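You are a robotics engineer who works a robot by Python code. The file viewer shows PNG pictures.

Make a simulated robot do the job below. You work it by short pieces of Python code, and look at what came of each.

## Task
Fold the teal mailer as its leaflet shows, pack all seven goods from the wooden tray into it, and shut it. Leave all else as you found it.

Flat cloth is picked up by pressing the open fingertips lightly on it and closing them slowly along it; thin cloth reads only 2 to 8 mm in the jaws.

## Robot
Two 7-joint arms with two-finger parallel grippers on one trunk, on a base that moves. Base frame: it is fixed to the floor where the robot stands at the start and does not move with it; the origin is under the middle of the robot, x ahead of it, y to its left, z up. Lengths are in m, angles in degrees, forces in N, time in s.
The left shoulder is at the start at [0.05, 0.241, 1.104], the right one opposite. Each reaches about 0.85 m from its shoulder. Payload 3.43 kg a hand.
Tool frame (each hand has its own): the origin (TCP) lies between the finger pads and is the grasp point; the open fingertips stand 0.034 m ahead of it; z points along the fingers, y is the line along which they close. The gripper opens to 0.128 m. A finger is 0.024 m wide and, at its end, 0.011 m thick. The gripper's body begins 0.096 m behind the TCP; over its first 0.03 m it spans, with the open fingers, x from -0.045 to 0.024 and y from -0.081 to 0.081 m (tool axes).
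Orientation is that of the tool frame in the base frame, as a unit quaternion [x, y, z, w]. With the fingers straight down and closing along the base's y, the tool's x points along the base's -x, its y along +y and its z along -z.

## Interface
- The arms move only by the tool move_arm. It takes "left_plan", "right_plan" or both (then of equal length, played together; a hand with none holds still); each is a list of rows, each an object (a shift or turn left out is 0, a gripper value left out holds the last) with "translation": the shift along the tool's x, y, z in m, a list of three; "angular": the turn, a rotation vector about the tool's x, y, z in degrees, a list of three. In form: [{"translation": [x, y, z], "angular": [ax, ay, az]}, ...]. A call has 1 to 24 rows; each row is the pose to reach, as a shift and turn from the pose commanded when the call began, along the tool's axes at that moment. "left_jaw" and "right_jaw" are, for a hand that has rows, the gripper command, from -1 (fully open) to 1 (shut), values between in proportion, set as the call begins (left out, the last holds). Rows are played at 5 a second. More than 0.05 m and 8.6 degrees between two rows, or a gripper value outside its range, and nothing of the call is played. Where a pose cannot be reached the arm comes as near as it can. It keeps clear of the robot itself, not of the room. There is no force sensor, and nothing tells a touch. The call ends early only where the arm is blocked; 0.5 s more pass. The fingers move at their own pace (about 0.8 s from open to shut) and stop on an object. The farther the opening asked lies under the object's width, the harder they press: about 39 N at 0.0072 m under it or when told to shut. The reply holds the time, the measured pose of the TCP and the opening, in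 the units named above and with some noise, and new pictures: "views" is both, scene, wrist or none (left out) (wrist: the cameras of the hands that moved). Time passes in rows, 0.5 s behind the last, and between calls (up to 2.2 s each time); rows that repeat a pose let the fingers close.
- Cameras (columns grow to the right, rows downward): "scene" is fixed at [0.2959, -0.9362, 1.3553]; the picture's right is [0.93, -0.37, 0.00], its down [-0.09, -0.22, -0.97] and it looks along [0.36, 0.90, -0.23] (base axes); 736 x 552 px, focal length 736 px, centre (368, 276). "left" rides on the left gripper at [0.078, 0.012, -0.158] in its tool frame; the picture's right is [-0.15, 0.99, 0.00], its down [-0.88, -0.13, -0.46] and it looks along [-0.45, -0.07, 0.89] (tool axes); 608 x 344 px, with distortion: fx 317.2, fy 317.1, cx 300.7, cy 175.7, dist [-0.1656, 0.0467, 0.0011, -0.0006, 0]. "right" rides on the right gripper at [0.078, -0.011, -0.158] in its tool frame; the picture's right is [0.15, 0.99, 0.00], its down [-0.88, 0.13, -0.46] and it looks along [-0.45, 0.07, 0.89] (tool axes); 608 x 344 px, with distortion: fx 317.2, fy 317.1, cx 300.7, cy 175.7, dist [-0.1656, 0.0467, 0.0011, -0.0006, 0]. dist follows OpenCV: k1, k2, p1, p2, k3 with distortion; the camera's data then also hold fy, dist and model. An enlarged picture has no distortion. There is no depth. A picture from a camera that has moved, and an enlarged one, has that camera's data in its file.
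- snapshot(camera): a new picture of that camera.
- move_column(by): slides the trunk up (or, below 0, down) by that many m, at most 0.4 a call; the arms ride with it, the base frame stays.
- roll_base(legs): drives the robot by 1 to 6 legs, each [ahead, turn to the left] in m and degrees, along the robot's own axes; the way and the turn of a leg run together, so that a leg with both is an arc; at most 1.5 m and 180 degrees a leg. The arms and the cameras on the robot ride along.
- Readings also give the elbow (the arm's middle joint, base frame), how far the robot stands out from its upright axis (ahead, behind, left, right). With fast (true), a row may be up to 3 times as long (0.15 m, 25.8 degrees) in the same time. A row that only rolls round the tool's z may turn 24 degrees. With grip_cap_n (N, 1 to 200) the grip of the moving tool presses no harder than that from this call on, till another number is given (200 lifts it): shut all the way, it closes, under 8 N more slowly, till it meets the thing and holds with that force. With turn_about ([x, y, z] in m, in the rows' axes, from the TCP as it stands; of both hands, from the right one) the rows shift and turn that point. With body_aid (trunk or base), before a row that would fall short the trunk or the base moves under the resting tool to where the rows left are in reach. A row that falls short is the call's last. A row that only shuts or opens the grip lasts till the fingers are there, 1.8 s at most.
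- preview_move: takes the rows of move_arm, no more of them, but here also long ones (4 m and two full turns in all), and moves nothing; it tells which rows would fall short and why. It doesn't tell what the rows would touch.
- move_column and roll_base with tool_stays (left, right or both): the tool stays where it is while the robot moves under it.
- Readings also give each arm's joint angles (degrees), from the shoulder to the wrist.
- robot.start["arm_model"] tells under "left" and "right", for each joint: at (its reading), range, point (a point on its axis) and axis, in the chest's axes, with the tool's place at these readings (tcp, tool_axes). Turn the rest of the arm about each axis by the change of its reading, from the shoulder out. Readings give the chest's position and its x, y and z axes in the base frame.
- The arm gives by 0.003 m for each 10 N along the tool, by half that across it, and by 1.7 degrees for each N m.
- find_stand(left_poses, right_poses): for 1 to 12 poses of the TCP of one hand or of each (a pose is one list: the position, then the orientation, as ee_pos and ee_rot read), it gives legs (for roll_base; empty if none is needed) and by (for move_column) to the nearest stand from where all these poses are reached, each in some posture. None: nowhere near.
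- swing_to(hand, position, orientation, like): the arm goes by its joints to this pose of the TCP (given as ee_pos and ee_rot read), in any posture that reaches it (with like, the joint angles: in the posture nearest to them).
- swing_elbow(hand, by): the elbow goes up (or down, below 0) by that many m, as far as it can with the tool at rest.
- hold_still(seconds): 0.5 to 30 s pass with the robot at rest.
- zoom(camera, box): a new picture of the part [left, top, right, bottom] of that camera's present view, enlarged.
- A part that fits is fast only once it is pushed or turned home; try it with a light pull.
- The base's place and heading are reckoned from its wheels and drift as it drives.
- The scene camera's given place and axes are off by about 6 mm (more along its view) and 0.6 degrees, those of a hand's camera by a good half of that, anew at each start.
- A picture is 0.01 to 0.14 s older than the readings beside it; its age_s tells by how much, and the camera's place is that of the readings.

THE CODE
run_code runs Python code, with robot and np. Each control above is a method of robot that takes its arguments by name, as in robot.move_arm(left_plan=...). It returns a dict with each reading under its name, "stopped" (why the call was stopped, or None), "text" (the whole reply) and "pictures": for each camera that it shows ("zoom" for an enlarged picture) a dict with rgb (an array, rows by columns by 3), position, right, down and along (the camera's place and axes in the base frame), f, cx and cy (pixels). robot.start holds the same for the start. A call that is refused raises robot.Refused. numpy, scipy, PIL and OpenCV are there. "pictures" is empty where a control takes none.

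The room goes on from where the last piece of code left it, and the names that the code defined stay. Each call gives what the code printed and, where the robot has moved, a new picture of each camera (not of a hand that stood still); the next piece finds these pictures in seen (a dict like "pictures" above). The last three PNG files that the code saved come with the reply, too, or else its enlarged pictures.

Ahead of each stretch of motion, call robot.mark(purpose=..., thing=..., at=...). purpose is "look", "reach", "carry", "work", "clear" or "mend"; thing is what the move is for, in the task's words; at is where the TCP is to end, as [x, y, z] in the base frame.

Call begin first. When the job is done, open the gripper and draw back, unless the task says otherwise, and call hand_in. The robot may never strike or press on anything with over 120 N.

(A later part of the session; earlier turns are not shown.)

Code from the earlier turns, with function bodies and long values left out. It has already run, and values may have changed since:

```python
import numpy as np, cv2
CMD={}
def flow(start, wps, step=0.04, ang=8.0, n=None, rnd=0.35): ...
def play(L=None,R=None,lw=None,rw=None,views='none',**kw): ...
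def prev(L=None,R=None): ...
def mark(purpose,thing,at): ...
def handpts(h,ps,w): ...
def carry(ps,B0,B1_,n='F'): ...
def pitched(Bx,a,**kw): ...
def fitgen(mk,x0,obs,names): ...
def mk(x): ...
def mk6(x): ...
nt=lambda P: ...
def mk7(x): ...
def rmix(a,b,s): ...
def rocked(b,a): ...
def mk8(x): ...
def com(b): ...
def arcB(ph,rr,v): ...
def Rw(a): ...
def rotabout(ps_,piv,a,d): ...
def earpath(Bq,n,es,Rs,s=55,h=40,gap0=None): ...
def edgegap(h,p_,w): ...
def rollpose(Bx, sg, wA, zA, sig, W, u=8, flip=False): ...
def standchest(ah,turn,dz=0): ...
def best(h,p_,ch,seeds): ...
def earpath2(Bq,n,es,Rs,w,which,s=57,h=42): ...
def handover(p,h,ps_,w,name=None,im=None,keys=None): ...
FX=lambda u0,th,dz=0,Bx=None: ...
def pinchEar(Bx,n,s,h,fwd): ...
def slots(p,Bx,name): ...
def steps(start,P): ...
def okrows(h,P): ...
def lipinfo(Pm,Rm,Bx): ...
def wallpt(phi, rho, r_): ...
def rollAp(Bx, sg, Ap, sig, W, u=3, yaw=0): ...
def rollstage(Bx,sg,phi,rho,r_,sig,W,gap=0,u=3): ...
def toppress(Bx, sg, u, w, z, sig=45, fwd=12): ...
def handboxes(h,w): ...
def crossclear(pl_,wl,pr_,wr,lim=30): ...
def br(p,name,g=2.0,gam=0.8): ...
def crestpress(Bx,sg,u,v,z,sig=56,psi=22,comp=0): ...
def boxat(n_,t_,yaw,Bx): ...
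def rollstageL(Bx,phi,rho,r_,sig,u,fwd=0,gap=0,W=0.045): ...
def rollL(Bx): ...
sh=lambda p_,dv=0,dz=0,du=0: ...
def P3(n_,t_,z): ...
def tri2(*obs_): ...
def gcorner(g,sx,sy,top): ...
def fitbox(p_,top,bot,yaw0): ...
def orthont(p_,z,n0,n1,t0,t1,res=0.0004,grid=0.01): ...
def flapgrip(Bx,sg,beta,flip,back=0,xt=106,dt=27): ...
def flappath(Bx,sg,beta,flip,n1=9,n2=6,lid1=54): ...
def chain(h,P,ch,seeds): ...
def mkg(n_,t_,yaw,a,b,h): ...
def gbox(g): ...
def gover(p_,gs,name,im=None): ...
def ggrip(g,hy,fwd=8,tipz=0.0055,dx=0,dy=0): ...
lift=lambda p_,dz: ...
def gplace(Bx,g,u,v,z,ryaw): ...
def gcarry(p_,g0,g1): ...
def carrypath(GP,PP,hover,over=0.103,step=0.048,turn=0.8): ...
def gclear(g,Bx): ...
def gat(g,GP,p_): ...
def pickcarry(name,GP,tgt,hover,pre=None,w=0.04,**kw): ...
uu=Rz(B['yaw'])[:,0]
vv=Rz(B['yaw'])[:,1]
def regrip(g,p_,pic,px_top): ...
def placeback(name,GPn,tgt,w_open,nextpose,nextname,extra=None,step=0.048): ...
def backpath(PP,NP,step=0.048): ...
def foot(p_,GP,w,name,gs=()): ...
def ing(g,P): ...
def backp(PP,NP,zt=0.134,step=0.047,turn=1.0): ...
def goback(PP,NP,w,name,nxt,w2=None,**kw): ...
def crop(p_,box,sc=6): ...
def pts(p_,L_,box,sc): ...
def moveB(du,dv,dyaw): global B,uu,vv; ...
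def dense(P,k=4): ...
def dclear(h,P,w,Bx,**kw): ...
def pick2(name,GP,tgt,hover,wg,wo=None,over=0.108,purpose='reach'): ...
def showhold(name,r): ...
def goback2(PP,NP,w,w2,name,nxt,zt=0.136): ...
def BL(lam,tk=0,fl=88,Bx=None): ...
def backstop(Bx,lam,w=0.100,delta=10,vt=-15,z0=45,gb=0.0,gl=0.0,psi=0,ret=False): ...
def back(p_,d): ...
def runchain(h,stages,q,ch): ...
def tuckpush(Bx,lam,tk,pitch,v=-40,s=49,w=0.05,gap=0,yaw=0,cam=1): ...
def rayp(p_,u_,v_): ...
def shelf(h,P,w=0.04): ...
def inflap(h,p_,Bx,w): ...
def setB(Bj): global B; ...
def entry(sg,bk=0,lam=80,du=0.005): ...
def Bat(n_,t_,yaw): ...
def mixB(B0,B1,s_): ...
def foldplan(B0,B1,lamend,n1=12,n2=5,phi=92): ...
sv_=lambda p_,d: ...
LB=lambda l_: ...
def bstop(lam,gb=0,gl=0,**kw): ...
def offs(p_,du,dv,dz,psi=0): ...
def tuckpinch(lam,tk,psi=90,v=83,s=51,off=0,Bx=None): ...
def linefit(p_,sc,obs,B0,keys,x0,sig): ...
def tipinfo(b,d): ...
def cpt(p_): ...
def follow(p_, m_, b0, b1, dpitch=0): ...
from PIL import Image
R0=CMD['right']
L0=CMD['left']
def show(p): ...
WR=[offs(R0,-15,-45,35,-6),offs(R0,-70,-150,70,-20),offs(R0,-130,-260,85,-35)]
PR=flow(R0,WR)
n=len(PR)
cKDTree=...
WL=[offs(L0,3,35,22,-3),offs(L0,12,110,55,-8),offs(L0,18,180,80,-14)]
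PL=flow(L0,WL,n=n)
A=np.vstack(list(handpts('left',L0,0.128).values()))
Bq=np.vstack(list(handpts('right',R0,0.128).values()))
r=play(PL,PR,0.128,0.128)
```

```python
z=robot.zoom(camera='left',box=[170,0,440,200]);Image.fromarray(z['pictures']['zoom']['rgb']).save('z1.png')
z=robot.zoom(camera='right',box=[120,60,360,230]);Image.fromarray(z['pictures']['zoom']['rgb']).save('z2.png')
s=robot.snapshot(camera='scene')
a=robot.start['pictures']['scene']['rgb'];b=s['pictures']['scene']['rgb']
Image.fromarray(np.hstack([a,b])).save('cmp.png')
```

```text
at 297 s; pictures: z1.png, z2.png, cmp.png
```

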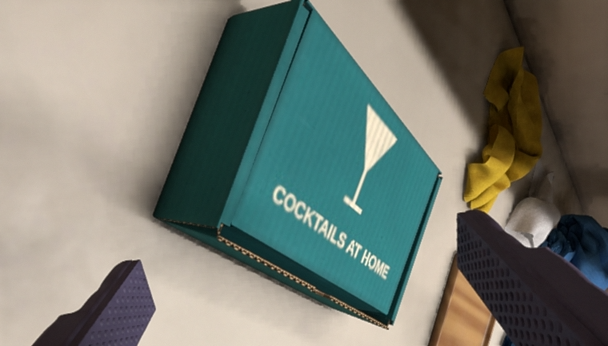

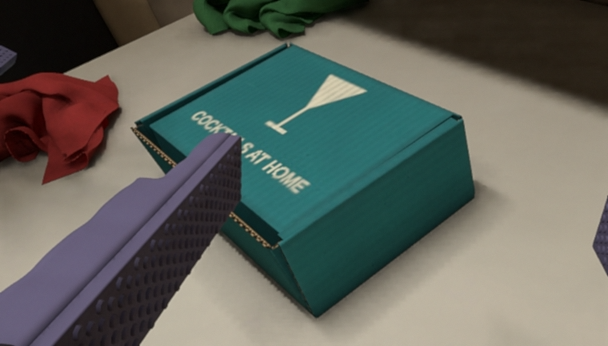

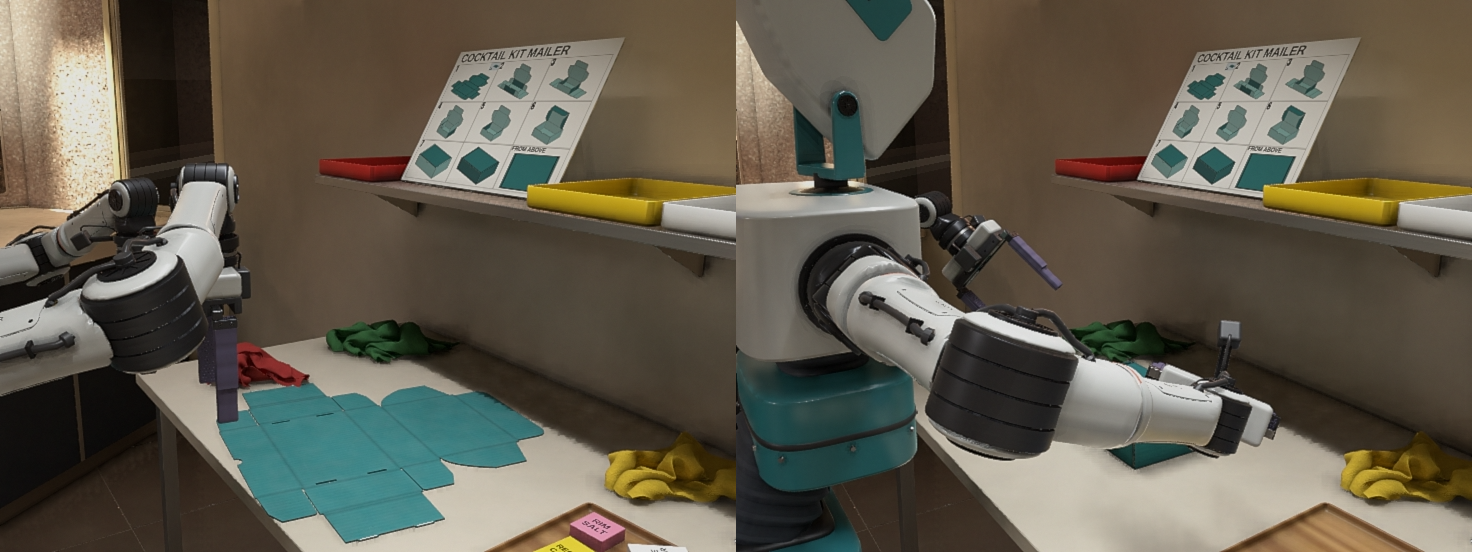

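```python
za=robot.zoom(camera='right',box=[190,140,290,230])['pictures']['zoom'];Image.fromarray(za['rgb']).save('z1.png')
zb=robot.zoom(camera='left',box=[200,95,300,165])['pictures']['zoom'];Image.fromarray(zb['rgb']).save('z2.png')
zc=robot.zoom(camera='scene',box=[355,425,475,485])['pictures']['zoom'];Image.fromarray(zc['rgb']).save('z3.png')
print(za['rgb'].shape,zb['rgb'].shape,zc['rgb'].shape)
```

```text
(346, 608, 3) (346, 608, 3) (552, 736, 3)
at 297 s; pictures: z1.png, z2.png, z3.png
```

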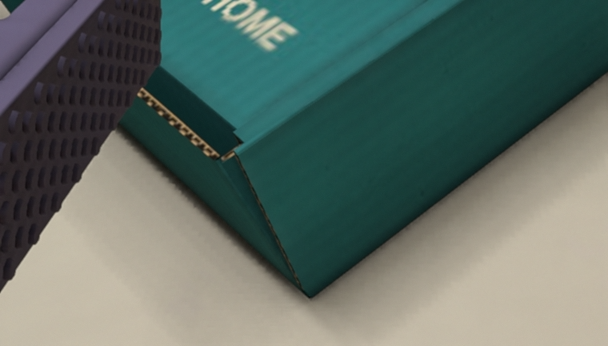

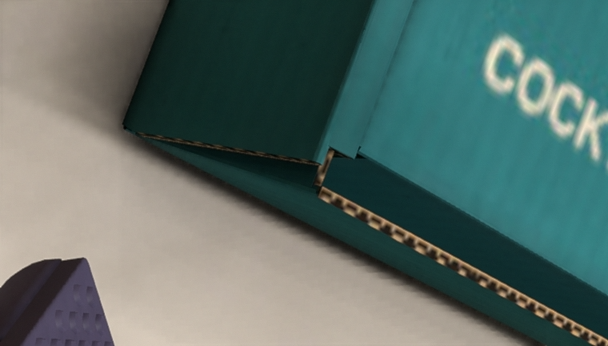

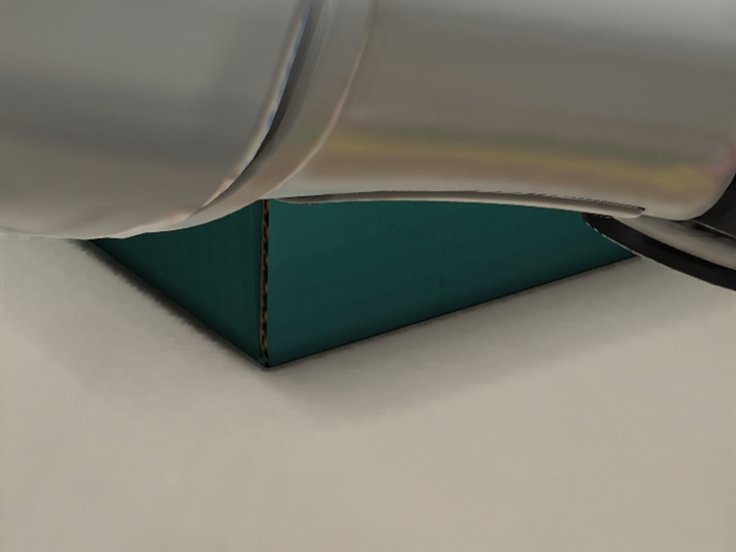

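```python
def ray_(p,u,v):
    d=np.array(p['along'])+np.array(p['right'])*(u-p['cx'])/p['f']+np.array(p['down'])*(v-p['cy'])/p['f']
    return np.array(p['position']),d
def onv(p,u,v,v0):
    o,d=ray_(p,u,v);s=(v0-o@vv)/(d@vv);return o+s*d
def onz(p,u,v,z):
    o,d=ray_(p,u,v);s=(z-o[2])/d[2];return o+s*d
for p,bot,side,fr in((za,(311,297),(238,152),(220,158)),(zb,(124,127),(318,164),(319,194))):
    b=onz(p,*bot,0.801)
    s_=onv(p,*side,b@vv);f_=onz(p,*fr,s_[2])
    print(np.round([(s_-b)@uu,(s_-b)[2]],4),np.round([(f_-s_)@uu,(f_-s_)@vv],4),np.degrees(np.arctan2(-(f_-s_)@uu,(s_-b)[2])))
```

```text
[-0.0003  0.0719] [-0.0051  0.0026] 4.057349169180011
[-0.001   0.0737] [-0.0056 -0.0029] 4.325450535622741
at 297 s; pictures: none, as the robot has not moved
```

Request:
hand_in()

```text
Handed in.
```

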